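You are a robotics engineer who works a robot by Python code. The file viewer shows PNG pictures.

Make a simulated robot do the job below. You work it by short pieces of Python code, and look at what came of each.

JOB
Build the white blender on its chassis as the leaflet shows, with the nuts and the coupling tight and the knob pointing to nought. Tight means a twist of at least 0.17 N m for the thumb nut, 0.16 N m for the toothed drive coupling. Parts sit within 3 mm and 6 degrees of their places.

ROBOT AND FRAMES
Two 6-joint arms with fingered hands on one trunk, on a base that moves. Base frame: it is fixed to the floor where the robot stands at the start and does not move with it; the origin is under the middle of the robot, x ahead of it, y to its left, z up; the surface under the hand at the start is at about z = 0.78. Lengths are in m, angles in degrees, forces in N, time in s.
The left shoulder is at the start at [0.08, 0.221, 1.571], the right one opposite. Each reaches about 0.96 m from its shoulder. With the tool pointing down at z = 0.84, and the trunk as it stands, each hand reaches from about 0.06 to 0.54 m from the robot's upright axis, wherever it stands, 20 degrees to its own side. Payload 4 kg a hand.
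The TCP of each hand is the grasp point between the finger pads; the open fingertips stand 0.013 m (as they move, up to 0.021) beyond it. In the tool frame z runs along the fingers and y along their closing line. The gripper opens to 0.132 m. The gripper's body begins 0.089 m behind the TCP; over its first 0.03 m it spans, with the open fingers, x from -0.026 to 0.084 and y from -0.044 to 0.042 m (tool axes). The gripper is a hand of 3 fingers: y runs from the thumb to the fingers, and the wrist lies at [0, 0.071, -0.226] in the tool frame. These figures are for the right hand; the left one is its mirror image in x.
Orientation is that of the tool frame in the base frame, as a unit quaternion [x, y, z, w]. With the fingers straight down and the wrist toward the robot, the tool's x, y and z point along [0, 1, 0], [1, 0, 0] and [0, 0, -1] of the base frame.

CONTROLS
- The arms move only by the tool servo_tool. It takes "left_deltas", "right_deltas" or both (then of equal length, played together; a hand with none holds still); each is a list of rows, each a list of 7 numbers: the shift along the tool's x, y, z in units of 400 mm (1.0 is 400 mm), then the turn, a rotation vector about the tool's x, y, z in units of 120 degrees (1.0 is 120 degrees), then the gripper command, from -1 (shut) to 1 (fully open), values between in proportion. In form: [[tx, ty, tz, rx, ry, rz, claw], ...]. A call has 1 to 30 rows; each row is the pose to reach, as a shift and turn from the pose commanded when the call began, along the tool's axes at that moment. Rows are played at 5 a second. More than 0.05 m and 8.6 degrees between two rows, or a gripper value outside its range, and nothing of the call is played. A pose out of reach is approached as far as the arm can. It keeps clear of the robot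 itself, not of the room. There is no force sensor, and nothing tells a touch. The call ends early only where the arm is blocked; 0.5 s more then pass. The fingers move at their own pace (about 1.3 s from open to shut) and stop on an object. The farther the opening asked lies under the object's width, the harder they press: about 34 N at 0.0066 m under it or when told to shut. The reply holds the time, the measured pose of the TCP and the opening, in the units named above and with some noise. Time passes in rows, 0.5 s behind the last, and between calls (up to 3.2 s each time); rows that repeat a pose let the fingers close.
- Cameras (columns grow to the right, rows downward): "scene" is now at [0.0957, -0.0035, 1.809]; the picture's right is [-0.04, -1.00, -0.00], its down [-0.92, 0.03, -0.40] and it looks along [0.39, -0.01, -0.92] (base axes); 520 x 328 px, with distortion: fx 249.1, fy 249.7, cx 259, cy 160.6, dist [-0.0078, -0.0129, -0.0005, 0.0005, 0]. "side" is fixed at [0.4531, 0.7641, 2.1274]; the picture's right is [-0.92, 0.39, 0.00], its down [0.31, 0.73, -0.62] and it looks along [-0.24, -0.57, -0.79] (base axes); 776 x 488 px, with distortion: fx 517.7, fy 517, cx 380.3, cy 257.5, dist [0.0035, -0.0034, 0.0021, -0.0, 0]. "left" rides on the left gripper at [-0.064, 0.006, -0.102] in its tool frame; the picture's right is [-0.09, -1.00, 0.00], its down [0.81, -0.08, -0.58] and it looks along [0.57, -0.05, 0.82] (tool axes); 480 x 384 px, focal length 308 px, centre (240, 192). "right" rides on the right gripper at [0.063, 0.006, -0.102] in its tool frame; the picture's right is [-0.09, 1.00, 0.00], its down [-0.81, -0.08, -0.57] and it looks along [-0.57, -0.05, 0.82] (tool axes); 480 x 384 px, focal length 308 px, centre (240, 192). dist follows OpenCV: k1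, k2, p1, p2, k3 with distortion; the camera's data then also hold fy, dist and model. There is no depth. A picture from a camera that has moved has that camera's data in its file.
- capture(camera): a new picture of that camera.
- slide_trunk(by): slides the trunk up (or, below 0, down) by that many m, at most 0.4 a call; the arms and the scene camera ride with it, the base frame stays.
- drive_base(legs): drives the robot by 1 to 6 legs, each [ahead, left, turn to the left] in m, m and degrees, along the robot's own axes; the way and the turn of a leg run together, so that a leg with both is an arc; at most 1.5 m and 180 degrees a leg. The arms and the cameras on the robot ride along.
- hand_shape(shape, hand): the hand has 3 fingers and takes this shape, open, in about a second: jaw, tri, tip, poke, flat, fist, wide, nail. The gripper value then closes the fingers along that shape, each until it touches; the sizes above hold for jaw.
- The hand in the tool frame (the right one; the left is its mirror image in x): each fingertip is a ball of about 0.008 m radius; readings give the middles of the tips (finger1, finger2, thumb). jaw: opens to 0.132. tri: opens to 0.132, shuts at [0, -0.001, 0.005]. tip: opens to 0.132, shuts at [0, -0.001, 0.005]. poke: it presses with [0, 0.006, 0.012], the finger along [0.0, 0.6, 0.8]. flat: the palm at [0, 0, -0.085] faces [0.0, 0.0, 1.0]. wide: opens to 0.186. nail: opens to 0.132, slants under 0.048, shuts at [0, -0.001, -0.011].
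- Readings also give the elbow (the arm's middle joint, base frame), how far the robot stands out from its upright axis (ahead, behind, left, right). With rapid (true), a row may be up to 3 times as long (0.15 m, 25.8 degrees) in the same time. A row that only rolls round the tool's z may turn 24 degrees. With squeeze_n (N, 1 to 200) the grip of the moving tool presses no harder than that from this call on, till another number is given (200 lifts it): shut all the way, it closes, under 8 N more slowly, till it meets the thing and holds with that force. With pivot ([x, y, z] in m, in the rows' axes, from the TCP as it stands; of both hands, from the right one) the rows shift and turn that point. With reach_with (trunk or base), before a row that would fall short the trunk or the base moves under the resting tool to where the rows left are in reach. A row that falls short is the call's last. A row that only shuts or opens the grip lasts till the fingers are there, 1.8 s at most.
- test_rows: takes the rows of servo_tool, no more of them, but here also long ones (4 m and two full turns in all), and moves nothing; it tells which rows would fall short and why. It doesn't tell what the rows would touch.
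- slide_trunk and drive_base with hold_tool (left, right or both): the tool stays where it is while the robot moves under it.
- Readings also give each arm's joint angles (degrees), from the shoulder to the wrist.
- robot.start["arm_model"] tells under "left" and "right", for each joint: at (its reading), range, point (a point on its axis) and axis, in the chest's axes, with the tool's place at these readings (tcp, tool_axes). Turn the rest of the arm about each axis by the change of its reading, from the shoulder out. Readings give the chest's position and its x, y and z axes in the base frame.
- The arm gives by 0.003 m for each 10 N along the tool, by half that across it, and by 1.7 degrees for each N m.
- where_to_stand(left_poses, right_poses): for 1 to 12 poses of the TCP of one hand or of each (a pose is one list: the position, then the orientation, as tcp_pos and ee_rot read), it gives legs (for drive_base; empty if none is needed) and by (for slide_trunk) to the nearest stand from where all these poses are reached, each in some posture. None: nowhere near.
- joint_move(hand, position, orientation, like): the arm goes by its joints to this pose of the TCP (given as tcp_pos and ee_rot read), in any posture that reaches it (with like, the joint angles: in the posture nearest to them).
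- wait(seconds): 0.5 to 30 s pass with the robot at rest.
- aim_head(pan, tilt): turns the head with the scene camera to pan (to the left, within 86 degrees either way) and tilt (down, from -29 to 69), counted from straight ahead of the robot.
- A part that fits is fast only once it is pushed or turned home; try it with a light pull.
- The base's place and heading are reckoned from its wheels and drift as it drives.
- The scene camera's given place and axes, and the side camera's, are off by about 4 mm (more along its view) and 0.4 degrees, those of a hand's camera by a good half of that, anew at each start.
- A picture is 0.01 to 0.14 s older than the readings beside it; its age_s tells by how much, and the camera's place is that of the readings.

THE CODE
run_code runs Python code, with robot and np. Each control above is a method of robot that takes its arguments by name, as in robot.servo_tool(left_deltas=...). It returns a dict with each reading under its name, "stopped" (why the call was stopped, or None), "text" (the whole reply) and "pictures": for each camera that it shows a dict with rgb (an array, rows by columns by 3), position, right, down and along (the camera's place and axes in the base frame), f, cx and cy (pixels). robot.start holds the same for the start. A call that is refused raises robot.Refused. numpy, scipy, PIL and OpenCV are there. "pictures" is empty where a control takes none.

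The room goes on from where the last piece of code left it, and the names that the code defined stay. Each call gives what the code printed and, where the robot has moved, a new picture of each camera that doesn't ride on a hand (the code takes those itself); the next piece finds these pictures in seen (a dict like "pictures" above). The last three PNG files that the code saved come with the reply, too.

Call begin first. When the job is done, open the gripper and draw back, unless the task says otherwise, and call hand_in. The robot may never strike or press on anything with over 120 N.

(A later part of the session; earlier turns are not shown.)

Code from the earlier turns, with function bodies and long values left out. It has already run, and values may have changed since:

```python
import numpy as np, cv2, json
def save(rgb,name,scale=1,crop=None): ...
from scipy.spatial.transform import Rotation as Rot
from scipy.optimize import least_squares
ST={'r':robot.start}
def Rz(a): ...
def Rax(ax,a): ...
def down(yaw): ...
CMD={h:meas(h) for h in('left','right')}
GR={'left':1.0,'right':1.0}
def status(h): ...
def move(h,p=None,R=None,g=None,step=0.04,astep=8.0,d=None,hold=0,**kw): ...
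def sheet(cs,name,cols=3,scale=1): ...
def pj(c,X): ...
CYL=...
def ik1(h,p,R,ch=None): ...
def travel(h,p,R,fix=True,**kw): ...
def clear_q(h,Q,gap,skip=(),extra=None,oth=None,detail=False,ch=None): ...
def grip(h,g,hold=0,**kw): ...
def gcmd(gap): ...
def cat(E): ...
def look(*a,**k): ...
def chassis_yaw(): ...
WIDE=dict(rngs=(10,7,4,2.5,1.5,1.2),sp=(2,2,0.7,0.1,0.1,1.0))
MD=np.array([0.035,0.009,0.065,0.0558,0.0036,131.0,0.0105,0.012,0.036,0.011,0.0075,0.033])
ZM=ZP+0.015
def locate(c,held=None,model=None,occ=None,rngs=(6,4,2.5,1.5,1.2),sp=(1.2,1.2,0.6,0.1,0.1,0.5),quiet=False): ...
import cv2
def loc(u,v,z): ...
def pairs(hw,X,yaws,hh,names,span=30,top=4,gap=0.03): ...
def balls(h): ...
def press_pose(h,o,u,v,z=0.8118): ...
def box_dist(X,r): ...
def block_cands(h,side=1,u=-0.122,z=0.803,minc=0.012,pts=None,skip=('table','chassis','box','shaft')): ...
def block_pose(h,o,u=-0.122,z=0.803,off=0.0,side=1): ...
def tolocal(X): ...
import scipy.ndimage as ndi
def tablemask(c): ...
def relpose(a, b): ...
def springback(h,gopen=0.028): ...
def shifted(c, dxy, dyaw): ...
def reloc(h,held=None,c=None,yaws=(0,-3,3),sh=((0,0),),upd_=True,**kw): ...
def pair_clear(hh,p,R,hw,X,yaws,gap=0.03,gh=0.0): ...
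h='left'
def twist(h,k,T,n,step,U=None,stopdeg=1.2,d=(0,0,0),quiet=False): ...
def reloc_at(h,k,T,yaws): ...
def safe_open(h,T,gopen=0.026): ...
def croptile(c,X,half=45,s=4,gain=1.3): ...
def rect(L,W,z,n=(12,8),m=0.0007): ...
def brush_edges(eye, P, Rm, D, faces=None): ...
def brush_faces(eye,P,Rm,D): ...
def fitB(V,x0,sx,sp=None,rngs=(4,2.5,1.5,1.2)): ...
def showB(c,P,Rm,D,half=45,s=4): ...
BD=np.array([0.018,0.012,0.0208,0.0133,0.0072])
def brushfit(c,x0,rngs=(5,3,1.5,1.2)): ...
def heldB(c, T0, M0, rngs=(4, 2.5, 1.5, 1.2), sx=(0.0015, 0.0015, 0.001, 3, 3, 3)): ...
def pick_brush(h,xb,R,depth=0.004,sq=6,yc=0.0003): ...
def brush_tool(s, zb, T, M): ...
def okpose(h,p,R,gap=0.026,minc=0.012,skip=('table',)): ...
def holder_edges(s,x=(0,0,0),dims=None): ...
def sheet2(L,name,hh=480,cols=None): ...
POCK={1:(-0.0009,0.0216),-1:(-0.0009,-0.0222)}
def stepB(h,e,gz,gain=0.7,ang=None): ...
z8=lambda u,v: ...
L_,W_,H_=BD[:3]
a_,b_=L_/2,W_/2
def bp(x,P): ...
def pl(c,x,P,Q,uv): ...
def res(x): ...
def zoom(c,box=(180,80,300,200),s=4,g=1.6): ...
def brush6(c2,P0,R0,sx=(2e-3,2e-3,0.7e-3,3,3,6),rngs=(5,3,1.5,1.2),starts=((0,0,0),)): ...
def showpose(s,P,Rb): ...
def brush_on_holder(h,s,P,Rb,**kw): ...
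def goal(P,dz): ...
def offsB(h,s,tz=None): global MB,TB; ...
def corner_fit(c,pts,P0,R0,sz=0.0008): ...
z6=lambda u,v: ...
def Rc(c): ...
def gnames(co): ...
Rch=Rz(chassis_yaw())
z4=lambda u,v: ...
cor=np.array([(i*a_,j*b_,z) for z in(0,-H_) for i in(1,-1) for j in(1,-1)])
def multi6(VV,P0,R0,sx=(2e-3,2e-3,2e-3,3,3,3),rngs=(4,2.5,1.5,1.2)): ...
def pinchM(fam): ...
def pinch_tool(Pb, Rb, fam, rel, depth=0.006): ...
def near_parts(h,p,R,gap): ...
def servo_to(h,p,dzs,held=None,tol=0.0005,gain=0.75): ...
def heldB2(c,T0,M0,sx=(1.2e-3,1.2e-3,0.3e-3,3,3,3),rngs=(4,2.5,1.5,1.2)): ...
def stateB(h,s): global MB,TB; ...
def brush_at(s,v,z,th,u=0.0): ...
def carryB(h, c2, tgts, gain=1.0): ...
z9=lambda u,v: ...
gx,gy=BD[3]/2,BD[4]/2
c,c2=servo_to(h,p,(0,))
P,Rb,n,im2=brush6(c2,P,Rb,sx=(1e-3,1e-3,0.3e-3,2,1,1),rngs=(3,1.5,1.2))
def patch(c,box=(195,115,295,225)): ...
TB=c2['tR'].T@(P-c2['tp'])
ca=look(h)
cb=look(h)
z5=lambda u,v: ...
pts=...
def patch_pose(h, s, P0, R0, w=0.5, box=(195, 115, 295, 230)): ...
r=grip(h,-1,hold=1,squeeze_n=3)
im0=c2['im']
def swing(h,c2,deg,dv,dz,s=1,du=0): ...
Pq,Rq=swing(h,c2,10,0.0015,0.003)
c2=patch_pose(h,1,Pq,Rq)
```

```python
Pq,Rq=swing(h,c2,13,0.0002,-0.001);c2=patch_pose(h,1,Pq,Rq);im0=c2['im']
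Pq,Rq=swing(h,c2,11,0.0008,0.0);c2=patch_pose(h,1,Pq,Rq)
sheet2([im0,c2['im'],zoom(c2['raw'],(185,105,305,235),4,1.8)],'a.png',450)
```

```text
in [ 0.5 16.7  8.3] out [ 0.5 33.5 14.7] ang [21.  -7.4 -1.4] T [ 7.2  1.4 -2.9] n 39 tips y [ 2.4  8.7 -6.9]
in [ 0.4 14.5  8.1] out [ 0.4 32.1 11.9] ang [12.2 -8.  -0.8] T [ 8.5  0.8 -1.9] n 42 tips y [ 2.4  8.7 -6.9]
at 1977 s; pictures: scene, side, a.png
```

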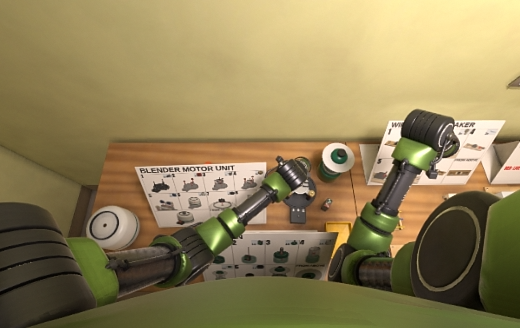

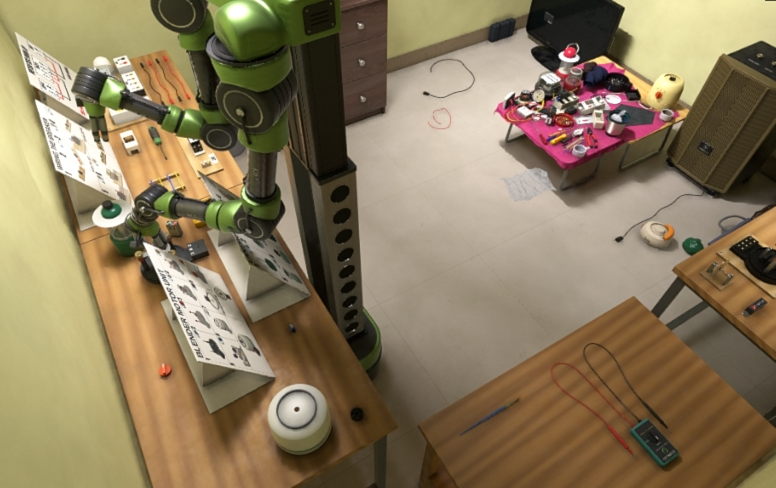

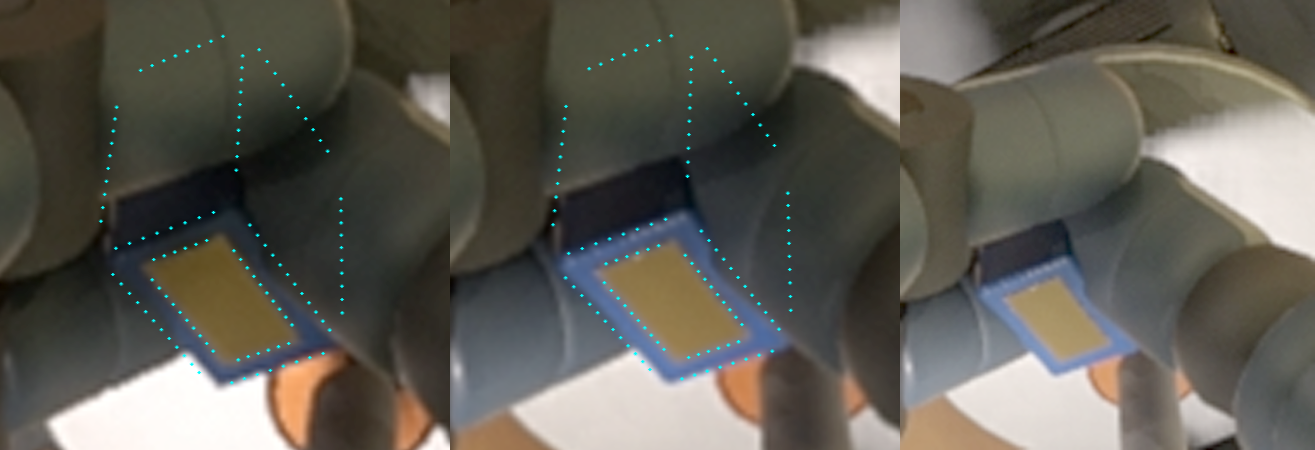

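```python
carryB(h,c2,[brush_at(1,0.0128,0.0105,4)])
c2=patch_pose(h,1,*brush_at(1,0.0128,0.0105,4));im0=c2['im']
P0,R0_=c2['B'];move(h,d=(0,0,-0.004),step=0.001,verbose=False)
c2=patch_pose(h,1,P0-[0,0,0.004],R0_);print((CMD[h][0]-c2['raw']['tp'])*1000)
sheet2([im0,c2['im'],zoom(c2['raw'],(185,105,305,235),4,1.8)],'a.png',450)
```

```text
in [ 0.4 11.7 10.4] out [ 0.  29.7 11.1] ang [ 2.3 -1.8  1. ] T [ 8.8  1.  -1.3] n 44 tips y [ 2.4  8.7 -6.9]
in [ 2.3 13.1  4.3] out [ 5.6 30.8  5.8] ang [  3.5 -13.8 -11.1] T [7.7 2.  1.4] n 8 tips y [ 2.  10.7 -5.8]
[ 0.8605 -0.4441 -2.8002]
at 1981 s; pictures: scene, side, a.png
```

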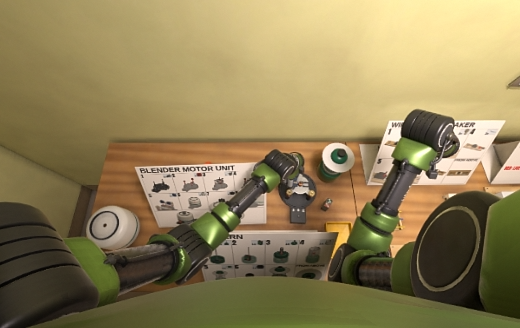

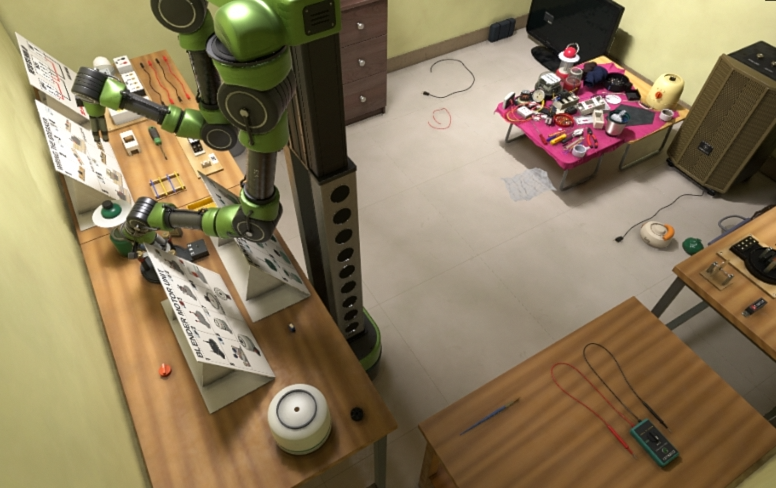

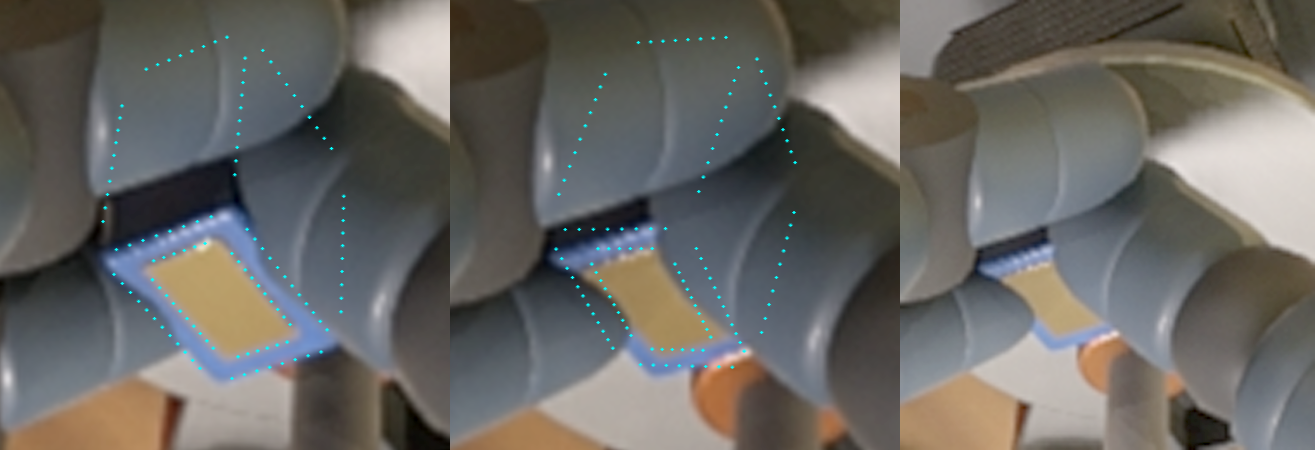

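```python
move(h,d=(0,0,0.012),step=0.002,verbose=False);grip(h,gcmd(0.03),squeeze_n=200)
move(h,d=(0,0,0.02),step=0.005,verbose=False)
Rv=down(chassis_yaw()+180);move(h,loc(0,0.02,0.925),Rv,astep=6,verbose=False)
c=look(h);c2=locate(c,**WIDE)
P,Rb,n,im=brush6(c2,loc(*POCK[1],ZM+0.022),Rch@Rz(-90),sx=(1e-3,1e-3,3e-3,3,3,3));showpose(1,P,Rb);print(n)
sheet2([im,croptile(c2,P,45,5,1.6)],'a.png',450)
```

```text
[n 181 mad 0.24 d [-0.7  1.2 -0.2] 0.4 m [-0.  -0.6 -0.3]]top [ 0.   0.7 28. ] bottom [0.1 0.6 7.2] ang [-0.4 -0.2  0.5]
58
at 1988 s; pictures: scene, side, a.png
```

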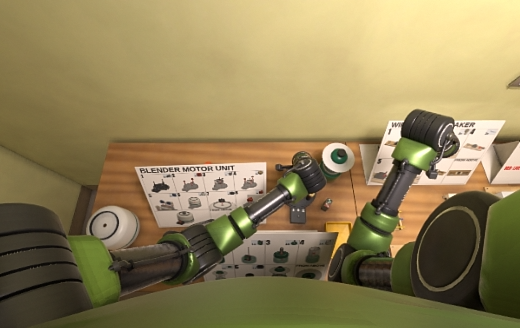

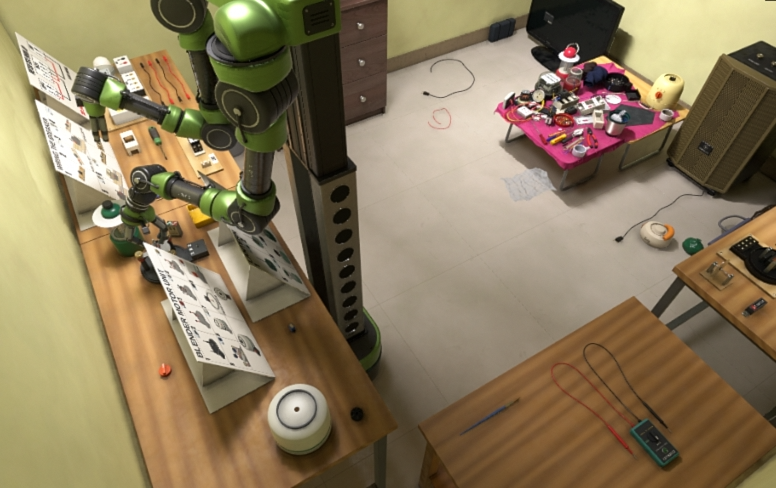

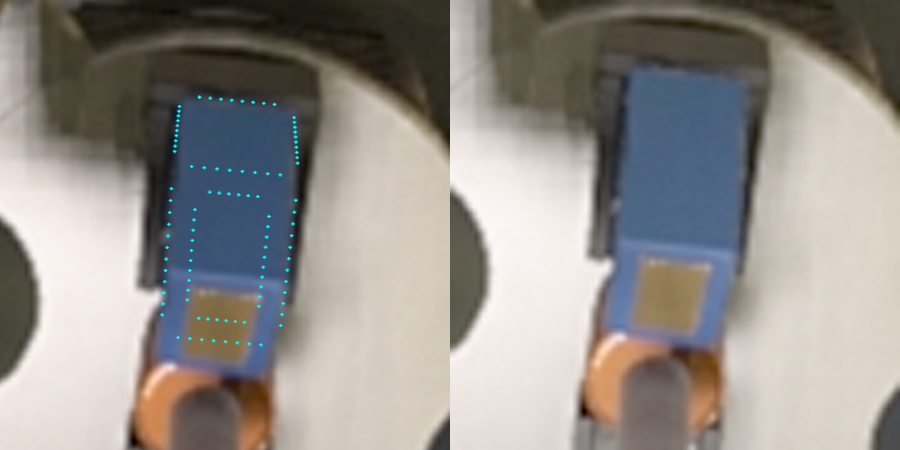

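```python
uu,vv=pj(c2,P).astype(int)-45;zc_=lambda u,v:np.array([uu+(u-450)/5,vv+v/5])
pts=[((-a_,-b_,-H_),zc_(630,68)),((-a_,b_,-H_),zc_(746,74)),((-a_,-b_,0),zc_(615,240)),((-a_,b_,0),zc_(736,251)),((-gx,-gy,0),zc_(641,257)),((-gx,gy,0),zc_(710,263)),((gx,-gy,0),zc_(633,325)),((gx,gy,0),zc_(698,332)),((a_,b_,0),zc_(722,346))]
P,Rb=corner_fit(c2,pts,loc(-0.0009,0.016,ZM+0.026),Rch@Rax((1,0,0),25)@Rz(-90),sz=0.001);showpose(1,P,Rb)
VV=[c2]
for R_,p_ in((Rz(80)@Rv,loc(0,0.012,0.928)),(Rz(90)@Rv,loc(-0.035,0.02,0.915)),(Rch@Rax((0,1,0),-25)@Rch.T@Rz(90)@Rv,loc(-0.012,0.02,0.925))):
    if okpose(h,p_,R_,0.03,0.008,('table','chassis')):
        move(h,p_,R_,step=0.015,verbose=False);VV.append(locate(look(h),**WIDE))
    else: print('skip')
P,Rb=multi6(VV,P,Rb);print();showpose(1,P,Rb);print(np.round((tolocal(P+cor@Rb.T)-[0,0,ZM])*1000,1)[[0,2,4,6],1:].tolist())
sheet2([croptile(v,loc(0,0.018,ZM+0.012),45,5,1.8) for v in VV[1:]],'a.png',480)
```

```text
cost 4.2
top [ 0.1 -7.2 26.6] bottom [0. 4. 9.] ang [32.3 -0.1  0.9]
[n 245 mad 0.24 d [0.6 1.2 0.2] 0.4 m [-0.5 -0.3 -0. ]]skip
[n 167 mad 0.26 d [0.8 1.9 0. ] 0.1 m [-0.1 -0.4 -0.1]]
top [-0.  -7.3 26.5] bottom [-0.   3.5  8.7] ang [31.1  0.  -0.6]
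[[6.6, 21.8], [22.0, 31.1], [17.3, 4.0], [32.7, 13.3]]
at 1993 s; pictures: scene, side, a.png
```

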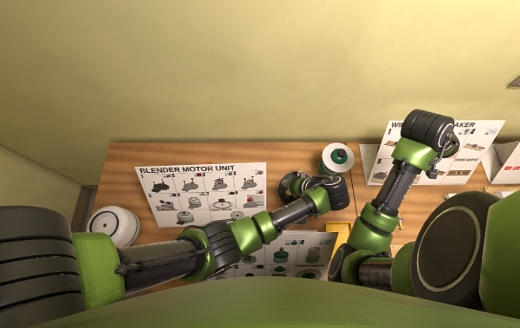

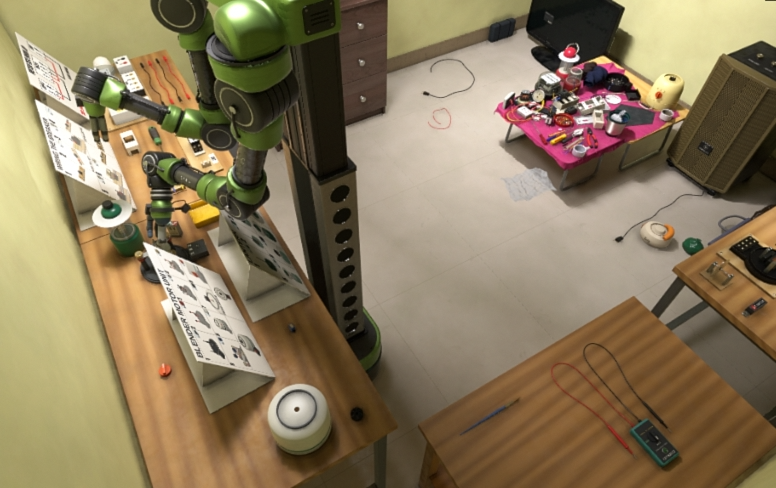

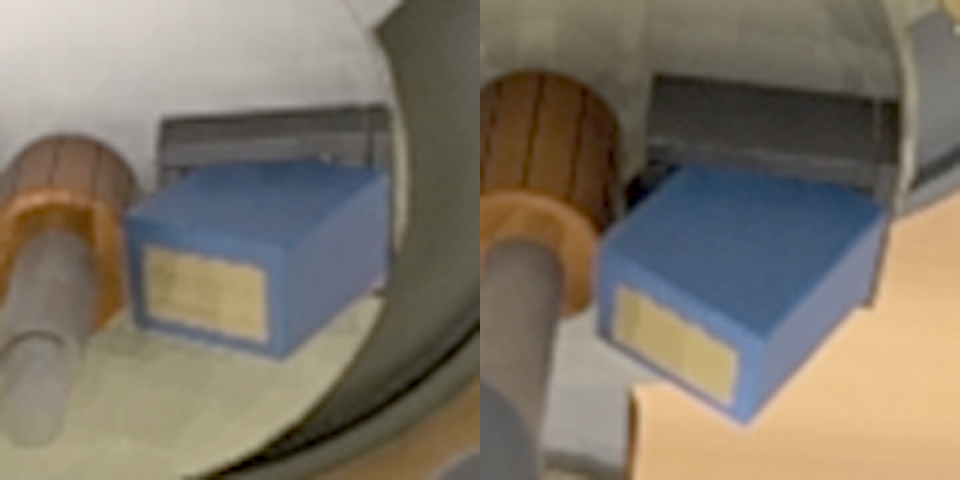

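```python
PLEAN,RLEAN=P,Rb;DEP=0.008
def brush_out(s,v,z,th,u=0.0):
    Rb=Rz(chassis_yaw())@Rax((1,0,0),s*th)@Rz(-s*90);return loc(POCK[s][0]+u,s*v,ZM+z)-Rb@[-a_,0,-H_],Rb
for rel in(0,4,7):
    o=[]
    for Pb,Rb_ in((PLEAN,RLEAN),(PLEAN+[0,0,0.04],RLEAN),brush_out(1,0.028,0.014,-14),brush_out(1,0.033,0.007,-14)):
        p,R=pinch_tool(Pb,Rb_,1,rel,DEP);q,m=ik1(h,p,R);o.append((int(m),int(1000*clear_q(h,q[None],0.01,('table','chassis','shaft'))[0]),round(1000*near_parts(h,p,R,0.008),1)))
    print(rel,[tuple(float(v) for v in t_) for t_ in o])
REL=4;p,R=pinch_tool(PLEAN,RLEAN,1,REL,DEP);grip(h,gcmd(0.02))
travel(h,p+[0,0,0.05],R,fix=False,iters=3000,minc=0.012)
c,c2=servo_to(h,p,(0.022,0.008,0,0))
P,Rb,n,im=brush6(c2,PLEAN,RLEAN,sx=(1e-3,1e-3,0.3e-3,1,1,1),rngs=(3,1.5,1.2));showpose(1,P,Rb)
print('pinch pt in tool',np.round(c2['tR'].T@(P-Rb[:,2]*DEP-c2['tp'])*1000,1),'tips',np.round((tolocal(c2['tp']+c['tips']@c2['tR'].T)-[0,0,ZM])*1000,1).tolist())
save(im,'a.png')
```

```text
0 [(20.0, 42.0, 1.6), (15.0, 56.0, 11.4), (6.0, 2.0, 7.2), (5.0, -2.0, 3.0)]
4 [(22.0, 35.0, 1.5), (16.0, 51.0, 11.4), (9.0, 13.0, 8.6), (8.0, 7.0, 3.5)]
7 [(16.0, 30.0, 1.4), (17.0, 48.0, 11.4), (11.0, 22.0, 9.6), (10.0, 15.0, 3.6)]
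plan left: 20 rows, clear (0.01, 'shaft', (1, 0)) goal q [ -62.   25.    0.   56.  -35.  -74. -157.] max tilt 35
  err [-1.4  0.  29.5] 240
  err [-1.   0.8 14.3] 228
  err [-0.4  1.7  8.4] 205
  err [-0.6 -0.5  1.4] 203
  end [-0.6 -0.5  0.7]
top [-0.2 -7.4 26.6] bottom [0.3 3.6 8.9] ang [31.9 -0.6 -2.6]
pinch pt in tool [ 5.6 -0.6  5. ] tips [[-7.4, 38.8, 34.0], [-19.3, 21.7, 21.9], [17.8, 13.7, 17.5]]
at 2006 s; pictures: scene, side, a.png
```

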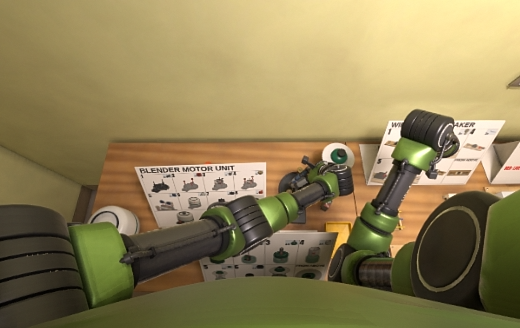

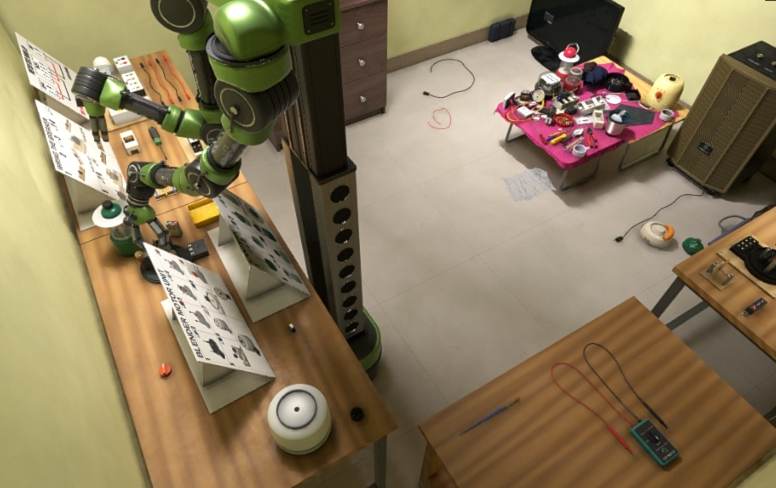

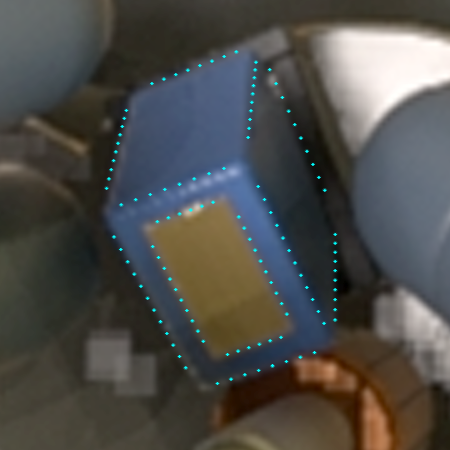

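```python
move(h,d=CMD[h][1]@[-0.0003,-0.0005,0.0005],verbose=False)
r=grip(h,gcmd(0.0028),hold=3,squeeze_n=3);print(r[h+'_finger_gap'],r[h+'_fingertips'])
c2=patch_pose(h,1,P,Rb);im0=c2['im'];P,Rb=c2['B']
move(h,d=Rch@[0,0.001,0.004],step=0.001,verbose=False)
c2=patch_pose(h,1,P+Rch@[0,0.001,0.004],Rb)
sheet2([im0,c2['im']],'a.png',450)
```

```text
0.0053 [[-0.0124, 0.0091, 0.0042], [0.012, 0.01, 0.0049], [-0.0004, -0.0101, 0.0022]]
in [ 0.3 20.6  4.2] out [ 1.5 34.5 15.6] ang [39.2 -0.3 -4.2] T [ 5.5  0.  -4.2] n 70 tips y [  9.1  10.  -11.2]
in [ 2.  20.2  7.8] out [ 3.4 34.1 19.2] ang [39.2 -2.  -5.5] T [ 6.  -1.  -4.9] n 54 tips y [ 7.5  7.5 -9.3]
at 2011 s; pictures: scene, side, a.png
```

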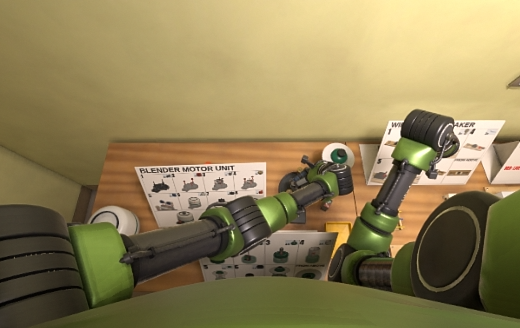

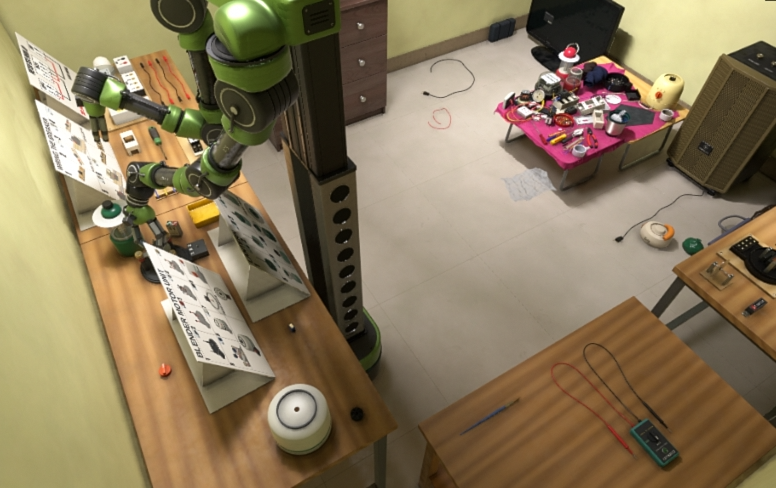

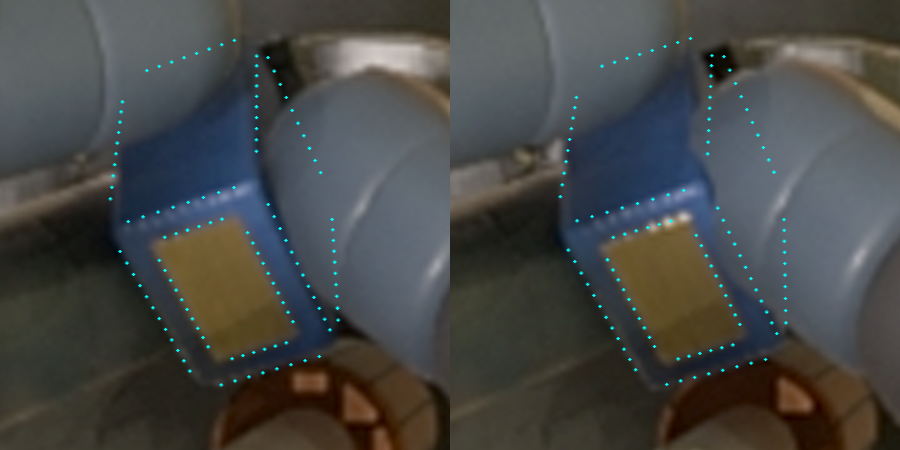

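```python
print(patch(c2['raw']),c2['tp']);P,Rb=c2['B']
move(h,d=Rch@[0,0.002,0.006],step=0.001,verbose=False)
c2=patch_pose(h,1,P+Rch@[0,0.002,0.006],Rb);print(patch(c2['raw']),c2['tp'])
sheet2([c2['im'],zoom(c2['raw'],(185,105,305,235),4,1.8)],'a.png',520)
```

```text
[(283.0, 159.8, 268, [10.6, 27.3], 52), (235.2, 196.9, 432, [16.6, 25.7], 31)] [ 0.6879 -0.4171  0.886 ]
in [ 2.2 20.7 12.5] out [ 3.6 35.1 23.3] ang [36.5 -2.3 -5.4] T [ 5.7 -0.9 -5. ] n 55 tips y [ 7.5  7.5 -9.6]
[(283.4, 159.5, 319, [12.4, 26.8], 63), (234.7, 196.5, 453, [16.8, 26.7], 31)] [ 0.6879 -0.4157  0.8907]
at 2013 s; pictures: scene, side, a.png
```

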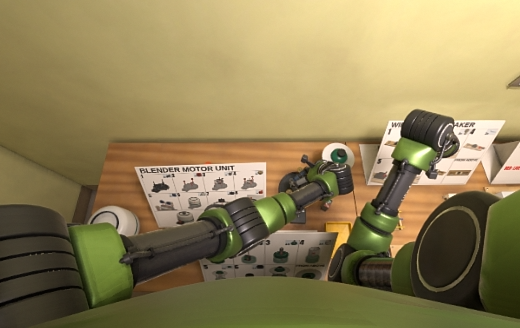

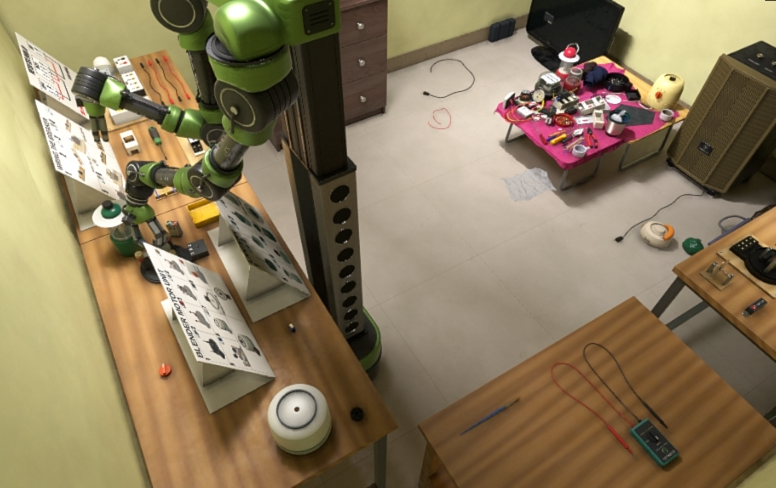

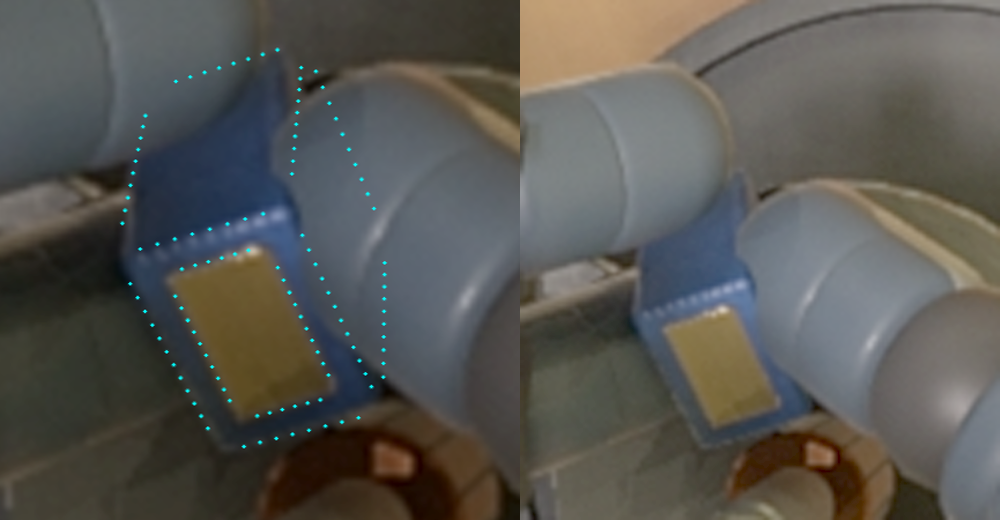

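```python
zq=lambda u,v:np.array([185+(u-520)/4,105+v/4])
pts=[((-gx,-gy,0),zq(664,327)),((-gx,gy,0),zq(729,305)),((gx,-gy,0),zq(716,428)),((gx,gy,0),zq(781,405)),((-a_,-b_,0),zq(632,318)),((-a_,b_,0),zq(750,280)),((a_,-b_,0),zq(705,447)),((-a_,b_,-H_),zq(738,172))]
P,Rb=corner_fit(c2,pts,*c2['B'],sz=0.001);showpose(1,P,Rb);c2['B']=(P,Rb)
TB=c2['tR'].T@(P-c2['tp']);MB=c2['tR'].T@Rb;print(np.round(TB*1000,1))
tg=[brush_out(1,0.0335,0.023,22),brush_out(1,0.032,0.020,8),brush_out(1,0.030,0.018,-4),brush_out(1,0.0285,0.016,-13)]
for Pb,Rb_ in tg+[brush_out(1,0.0325,0.007,-13)]:
    R=Rb_@MB.T;p=Pb-R@TB;q,m=ik1(h,p,R);print(int(m),clear_q(h,q[None],0.01,('table','chassis','shaft'),detail=True),round(1000*near_parts(h,p,R,0.005),1))
```

```text
cost 10.8
top [ 1.  -5.9 32.2] bottom [ 0.3  6.8 15.7] ang [37.4  3.  -3.3]
[ 7.1 -1.1 -3. ]
22 (0.064, 'fixed', (0, 34)) 9.4
21 (0.037, 'fixed', (0, 34)) 11.8
19 (0.024, 'fixed', (0, 34)) 12.9
14 (0.005, 'fixed', (0, 29)) 9.2
13 (-0.001, 'fixed', (0, 29)) 3.3
at 2013 s; pictures: none, as the robot has not moved
```

```python
import inspect
status('left')
print(c2.keys())
```

```text
dict_keys(['rgb', 'position', 'right', 'down', 'along', 'f', 'cx', 'cy', 'tp', 'tR', 'h', 'given', 'tips', 'q', 'read', 'cmd', 'sm', 'O', 'raw', 'moff', 'B', 'im'])
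at 2013 s; pictures: none, as the robot has not moved
```

```python
h='left'
print(CMD[h],GR[h],status(h))
P0,R0=c2['B']
c2=patch_pose(h,1,P0,R0)
showpose(1,*c2['B'])
save(c2['rgb'],'a.png') if False else None
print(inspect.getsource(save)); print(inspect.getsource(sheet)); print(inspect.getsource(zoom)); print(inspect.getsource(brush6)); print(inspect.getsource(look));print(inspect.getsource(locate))
from PIL import Image
im=c2['im']
print(type(im))
```

```text
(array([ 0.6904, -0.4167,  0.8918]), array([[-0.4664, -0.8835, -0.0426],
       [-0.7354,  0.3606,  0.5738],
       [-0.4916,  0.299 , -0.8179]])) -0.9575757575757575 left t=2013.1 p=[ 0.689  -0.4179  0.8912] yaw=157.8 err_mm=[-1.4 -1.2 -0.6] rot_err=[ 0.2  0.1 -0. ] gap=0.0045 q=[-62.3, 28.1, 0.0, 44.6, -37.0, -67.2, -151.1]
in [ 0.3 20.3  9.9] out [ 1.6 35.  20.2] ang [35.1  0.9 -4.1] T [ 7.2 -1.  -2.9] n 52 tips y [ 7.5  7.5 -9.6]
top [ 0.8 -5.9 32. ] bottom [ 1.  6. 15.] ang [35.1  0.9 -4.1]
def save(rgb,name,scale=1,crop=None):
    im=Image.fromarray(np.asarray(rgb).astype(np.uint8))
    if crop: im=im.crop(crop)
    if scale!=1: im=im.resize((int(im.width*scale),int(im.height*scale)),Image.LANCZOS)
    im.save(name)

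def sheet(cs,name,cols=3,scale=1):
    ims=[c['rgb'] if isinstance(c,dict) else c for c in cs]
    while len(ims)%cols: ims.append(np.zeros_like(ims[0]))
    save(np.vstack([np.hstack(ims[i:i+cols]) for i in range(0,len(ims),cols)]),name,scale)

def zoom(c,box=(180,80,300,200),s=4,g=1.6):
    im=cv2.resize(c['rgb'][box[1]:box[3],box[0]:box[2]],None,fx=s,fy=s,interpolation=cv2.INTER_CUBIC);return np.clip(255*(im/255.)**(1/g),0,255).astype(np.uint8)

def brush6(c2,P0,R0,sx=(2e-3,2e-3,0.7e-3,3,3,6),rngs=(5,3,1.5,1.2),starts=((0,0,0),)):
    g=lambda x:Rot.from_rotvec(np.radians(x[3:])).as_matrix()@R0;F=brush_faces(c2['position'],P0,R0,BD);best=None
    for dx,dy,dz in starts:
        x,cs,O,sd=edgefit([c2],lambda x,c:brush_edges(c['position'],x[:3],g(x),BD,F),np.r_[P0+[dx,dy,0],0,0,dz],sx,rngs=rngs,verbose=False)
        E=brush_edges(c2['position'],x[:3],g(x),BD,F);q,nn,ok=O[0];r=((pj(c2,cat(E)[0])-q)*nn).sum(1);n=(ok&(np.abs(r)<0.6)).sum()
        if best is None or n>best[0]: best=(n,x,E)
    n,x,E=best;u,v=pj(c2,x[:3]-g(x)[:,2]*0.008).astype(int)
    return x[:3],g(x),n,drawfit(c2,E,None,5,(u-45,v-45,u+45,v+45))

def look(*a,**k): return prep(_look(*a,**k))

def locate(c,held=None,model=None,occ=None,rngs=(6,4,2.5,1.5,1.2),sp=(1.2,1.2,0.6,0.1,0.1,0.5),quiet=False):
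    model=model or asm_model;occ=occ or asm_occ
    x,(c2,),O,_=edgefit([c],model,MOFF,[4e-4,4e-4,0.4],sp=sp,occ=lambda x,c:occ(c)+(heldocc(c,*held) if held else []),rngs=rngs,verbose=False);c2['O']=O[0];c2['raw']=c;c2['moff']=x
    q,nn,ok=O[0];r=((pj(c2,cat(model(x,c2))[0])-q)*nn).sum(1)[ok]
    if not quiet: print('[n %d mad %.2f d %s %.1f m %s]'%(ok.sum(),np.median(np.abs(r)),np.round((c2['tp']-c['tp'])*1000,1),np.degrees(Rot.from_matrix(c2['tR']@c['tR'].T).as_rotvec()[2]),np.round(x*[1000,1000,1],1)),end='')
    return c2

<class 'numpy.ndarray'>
at 2014 s; pictures: scene, side
```

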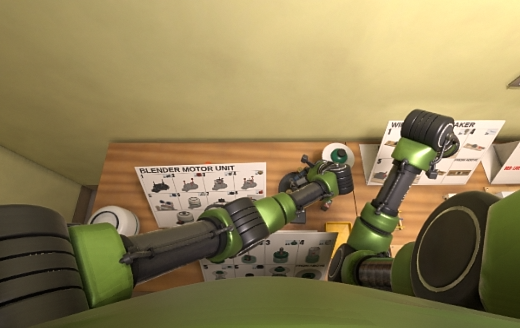

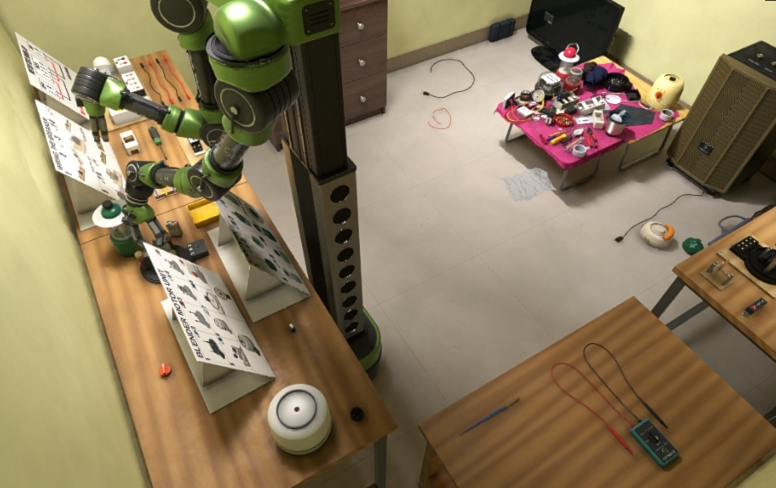

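```python
save(c2['im'],'a.png'); save(c2['raw']['rgb'],'b.png',2)
print(a_,b_,H_,BD)
for t in [(.0335,.023,22),(.032,.020,8),(.030,.018,-4),(.029,.016,-9)]:
    P1,R1=brush_out(1,*t);showpose(1,P1,R1)
```

```text
0.009 0.006 0.0208 [0.018  0.012  0.0208 0.0133 0.0072]
top [-0.  -4.2 38.9] bottom [-0.   3.6 19.6] ang [22. -0.  0.]
top [ 0.  -1.4 39.3] bottom [ 0.   1.5 18.7] ang [ 8. -0. -0.]
top [ 0.   0.9 39.4] bottom [ 0.  -0.6 18.6] ang [-4. -0. -0.]
top [ 0.   1.8 38. ] bottom [-0.  -1.5 17.4] ang [-9.  0.  0.]
at 2014 s; pictures: a.png, b.png
```

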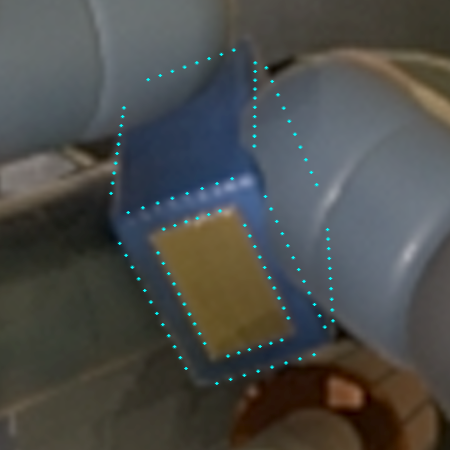

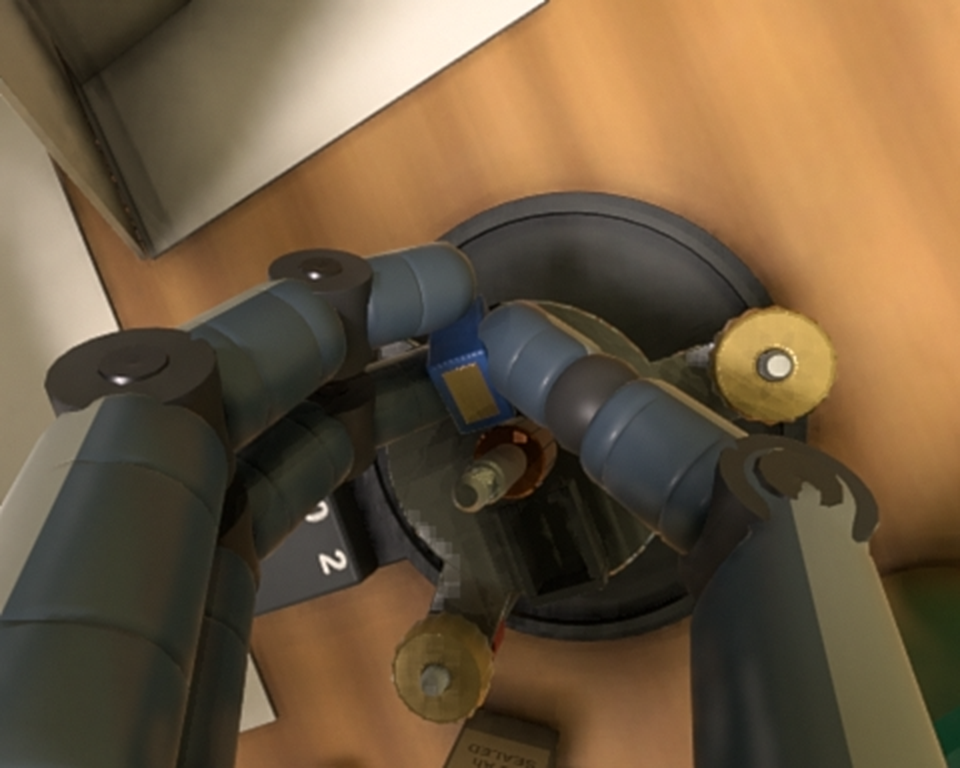

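```python
def chk(h,c2,tg):
    P0,R0_=c2['B'];p,R=CMD[h];o=p-c2['tp']
    for P1,R1 in tg:
        dR=R1@R0_.T;p1=P1+dR@(c2['tp']-P0)+o;q,m=ik1(h,p1,dR@R)
        print(np.round(p1,4),'marg',round(float(m),1),clear_q(h,q[None],0.0045,('table',)+tuple(CYL),detail=True),'parts',round(float(near_parts(h,p1-o,dR@R,0.0045)),4))
tg=[brush_out(1,.0335,.023,22),brush_out(1,.032,.020,8),brush_out(1,.030,.018,-3),brush_out(1,.029,.017,-7)]
chk(h,c2,tg)
print(CYL.keys())
```

```text
[ 0.6889 -0.4148  0.8971] marg 21.8 (0.066, 'fixed', (0, 25)) parts 0.0096
[ 0.6887 -0.4122  0.8957] marg 20.2 (0.043, 'fixed', (0, 34)) parts 0.0119
[ 0.6886 -0.4108  0.8943] marg 17.9 (0.031, 'fixed', (0, 34)) parts 0.0131
[ 0.6885 -0.4106  0.8933] marg 16.4 (0.025, 'fixed', (0, 29)) parts 0.0122
dict_keys(['shell', 'chassis', 'box', 'batt', 'tray', 'shaft'])
at 2014 s; pictures: none, as the robot has not moved
```

```python
carryB(h,c2,tg)
c2=patch_pose(h,1,*tg[-1]);showpose(1,*c2['B'])
save(c2['im'],'a.png'); save(c2['raw']['rgb'],'b.png',2)
print(ST['r']['left_finger_gap'])
```

```text
in [ 1.4  9.7 20.1] out [ 0.9 27.6 18. ] ang [-6.6 -5.6  2.1] T [ 8.6 -1.  -1.4] n 35 tips y [ 7.5  7.5 -9. ]
top [-0.9 -0.6 39.7] bottom [ 1.2 -2.9 19.1] ang [-6.6 -5.6  2.1]
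0.0045
at 2018 s; pictures: scene, side, a.png, b.png
```

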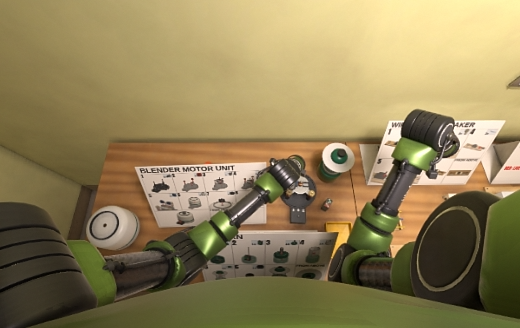

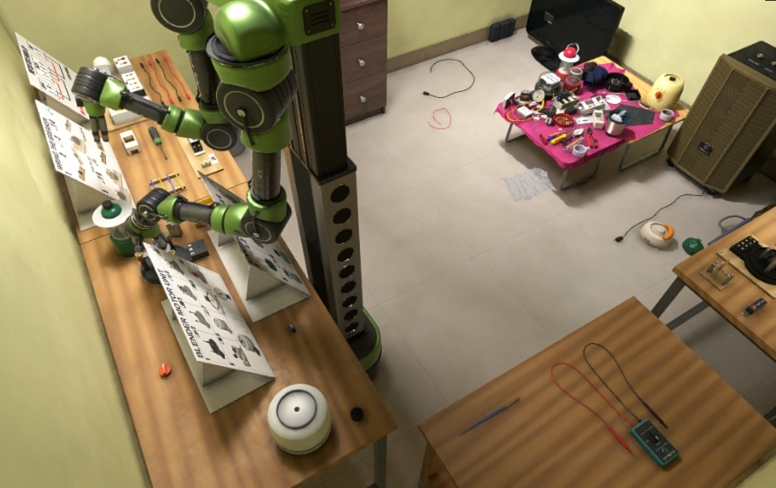

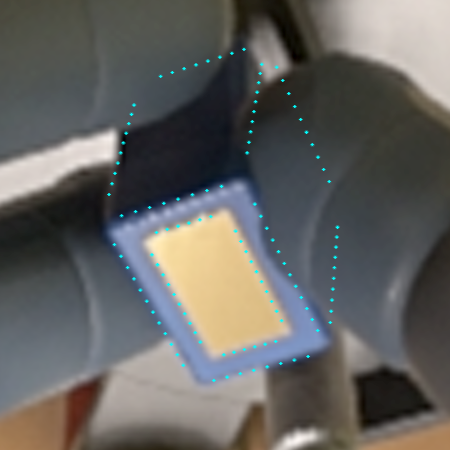

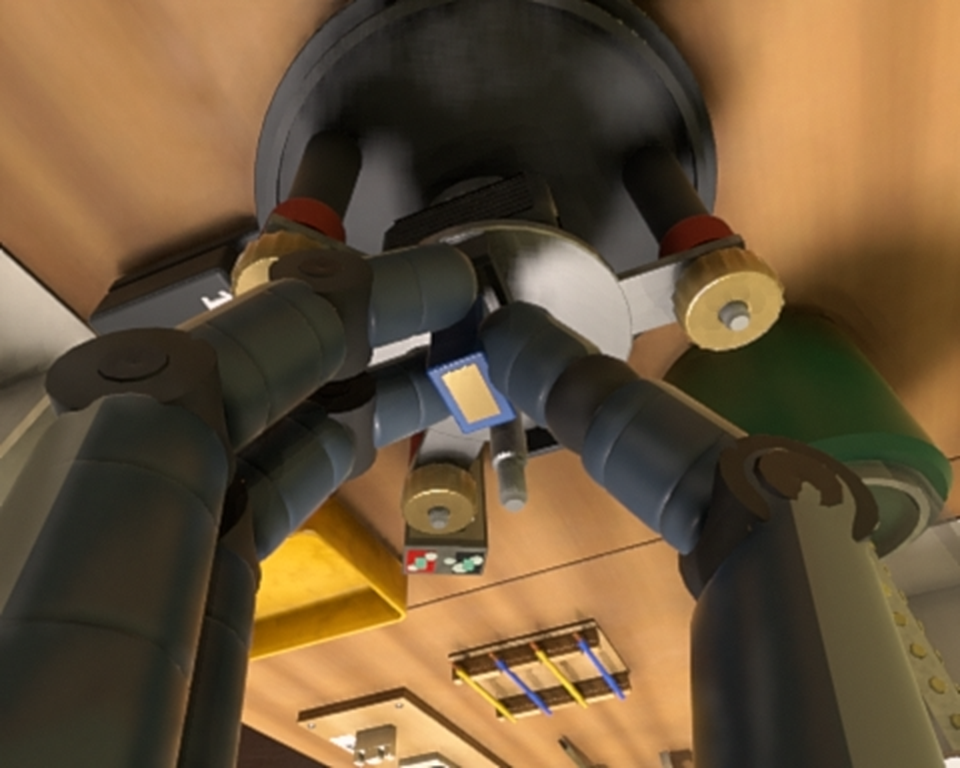

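```python
box=(195,105,285,225)
z=zoom(c2['raw'],box,8,2.2)
z2=z.copy()
E=holder_edges(1)
for p in pj(c2,cat(E)[0]):
    cv2.circle(z2,(int((p[0]-box[0])*8),int((p[1]-box[1])*8)),2,(255,0,0),-1)
save(np.hstack([z,z2]),'a.png')
print(c2['moff'], c2['O'][2].sum())
```

```text
[-0.0005 -0.0006 -0.4807] 179
at 2018 s; pictures: a.png
```

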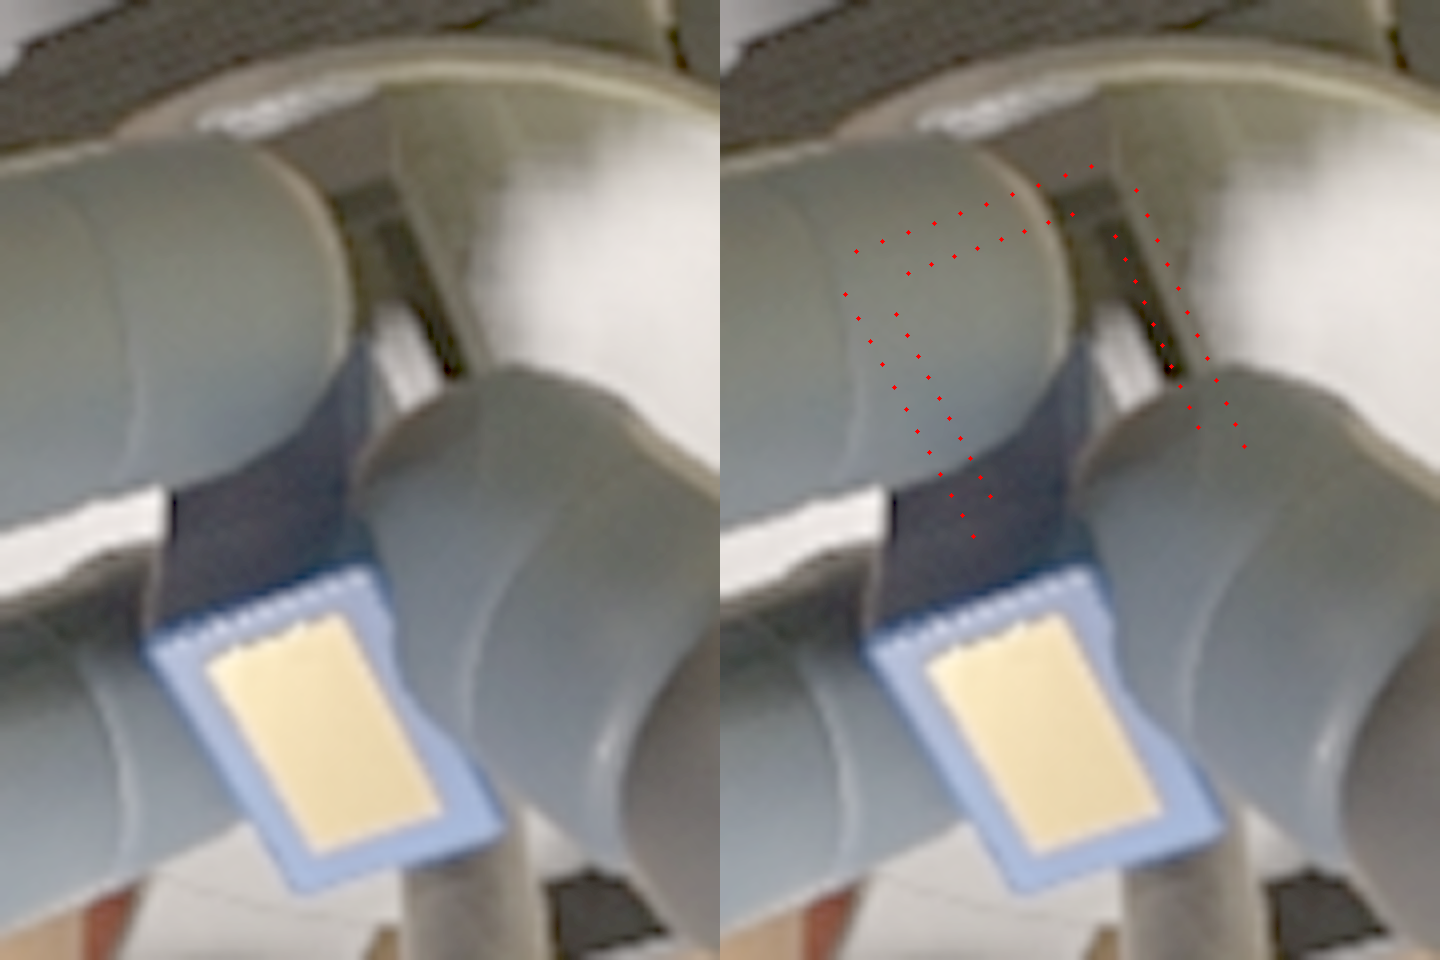

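```python
def U(x,y,box=box,s=8): return np.array([box[0]+x/s,box[1]+y/s])
P0,R0=c2['B']
for q in [(-a_,b_,0),(-a_,-b_,0),(a_,b_,0),(a_,-b_,0),(-a_,b_,-H_),(-a_,-b_,-H_)]:
    print(q,np.round((pj(c2,P0+R0@np.array(q))-box[:2])*8))
print(gx,gy,MD[6:12])
```

```text
(np.float64(-0.009), np.float64(0.006), 0) [364. 568.]
(np.float64(-0.009), np.float64(-0.006), 0) [138. 635.]
(np.float64(0.009), np.float64(0.006), 0) [501. 842.]
(np.float64(0.009), np.float64(-0.006), 0) [288. 896.]
(np.float64(-0.009), np.float64(0.006), np.float64(-0.0208)) [401. 348.]
(np.float64(-0.009), np.float64(-0.006), np.float64(-0.0208)) [200. 413.]
0.00665 0.0036 [0.0088 0.0105 0.034  0.01   0.0067 0.0316]
at 2018 s; pictures: none, as the robot has not moved
```

```python
pts=[((-a_,-b_,0),U(143,643)),((-a_,b_,0),U(372,560)),((a_,-b_,0),U(298,898)),((a_,b_,0),U(512,832)),
     ((-gx,-gy,0),U(206,665)),((-gx,gy,0),U(342,613)),((gx,gy,0),U(446,812)),((gx,-gy,0),U(312,857)),((-a_,b_,-H_),U(368,338))]
for sz in (0.0003,0.001,0.01):
    Pq,Rq=corner_fit(c2,pts,P0,R0,sz);showpose(1,Pq,Rq)
    print([np.round((pj(c2,Pq+Rq@np.array(q))-uv)*8).tolist() for q,uv in pts])
    print('left edge',np.round((pj(c2,Pq+Rq@np.array([-a_,-b_,-H_*0.6]))-box[:2])*8), 'out',np.round((tolocal(Pq+Rq@[-a_,0,-H_])-[POCK[1][0],0,ZM])*1000,1),'T',np.round(c2['tR'].T@(Pq-c2['tp'])*1000,1))
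    for t in c2['tips']: print('  tip in brush',np.round(Rq.T@(c2['tp']+c2['tR']@t-Pq)*1000,1))
```

```text
cost 4.6
top [-0.5 -0.4 39.9] bottom [-0.3 -2.1 19.1] ang [-4.7 -0.4  2.1]
[[-2.0, 0.0], [-2.0, 2.0], [-4.0, -0.0], [-4.0, -3.0], [1.0, -2.0], [1.0, 3.0], [2.0, -1.0], [6.0, -4.0], [0.0, 5.0]]
left edge [158. 502.] out [-0.6 28.5 18.4] T [ 8.3 -1.3 -1.6]
  tip in brush [-21.2   1.8  -6.5]
  tip in brush [-0.8 -9.6 -6.3]
  tip in brush [-3.2 10.6 -4.7]
cost 3.7
top [-0.3  0.2 40.5] bottom [-0.2 -1.5 19.8] ang [-4.6 -0.3  2.1]
[[-3.0, -0.0], [-1.0, 1.0], [-4.0, 1.0], [-3.0, -2.0], [1.0, -2.0], [2.0, 2.0], [2.0, -0.0], [6.0, -3.0], [0.0, 2.0]]
left edge [156. 500.] out [-0.5 29.1 19.1] T [ 7.8 -1.2 -2.3]
  tip in brush [-20.7   1.6  -7.2]
  tip in brush [-0.3 -9.8 -7. ]
  tip in brush [-2.7 10.4 -5.4]
cost 3.2
top [-0.2  0.5 40.9] bottom [-0.1 -1.2 20.1] ang [-4.6 -0.3  2. ]
[[-3.0, -0.0], [-1.0, 1.0], [-5.0, 2.0], [-2.0, -2.0], [0.0, -2.0], [2.0, 2.0], [3.0, 0.0], [6.0, -2.0], [0.0, 1.0]]
left edge [156. 500.] out [-0.4 29.4 19.4] T [ 7.5 -1.2 -2.7]
  tip in brush [-20.5   1.4  -7.6]
  tip in brush [ 0.  -9.9 -7.4]
  tip in brush [-2.5 10.3 -5.7]
at 2018 s; pictures: none, as the robot has not moved
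```

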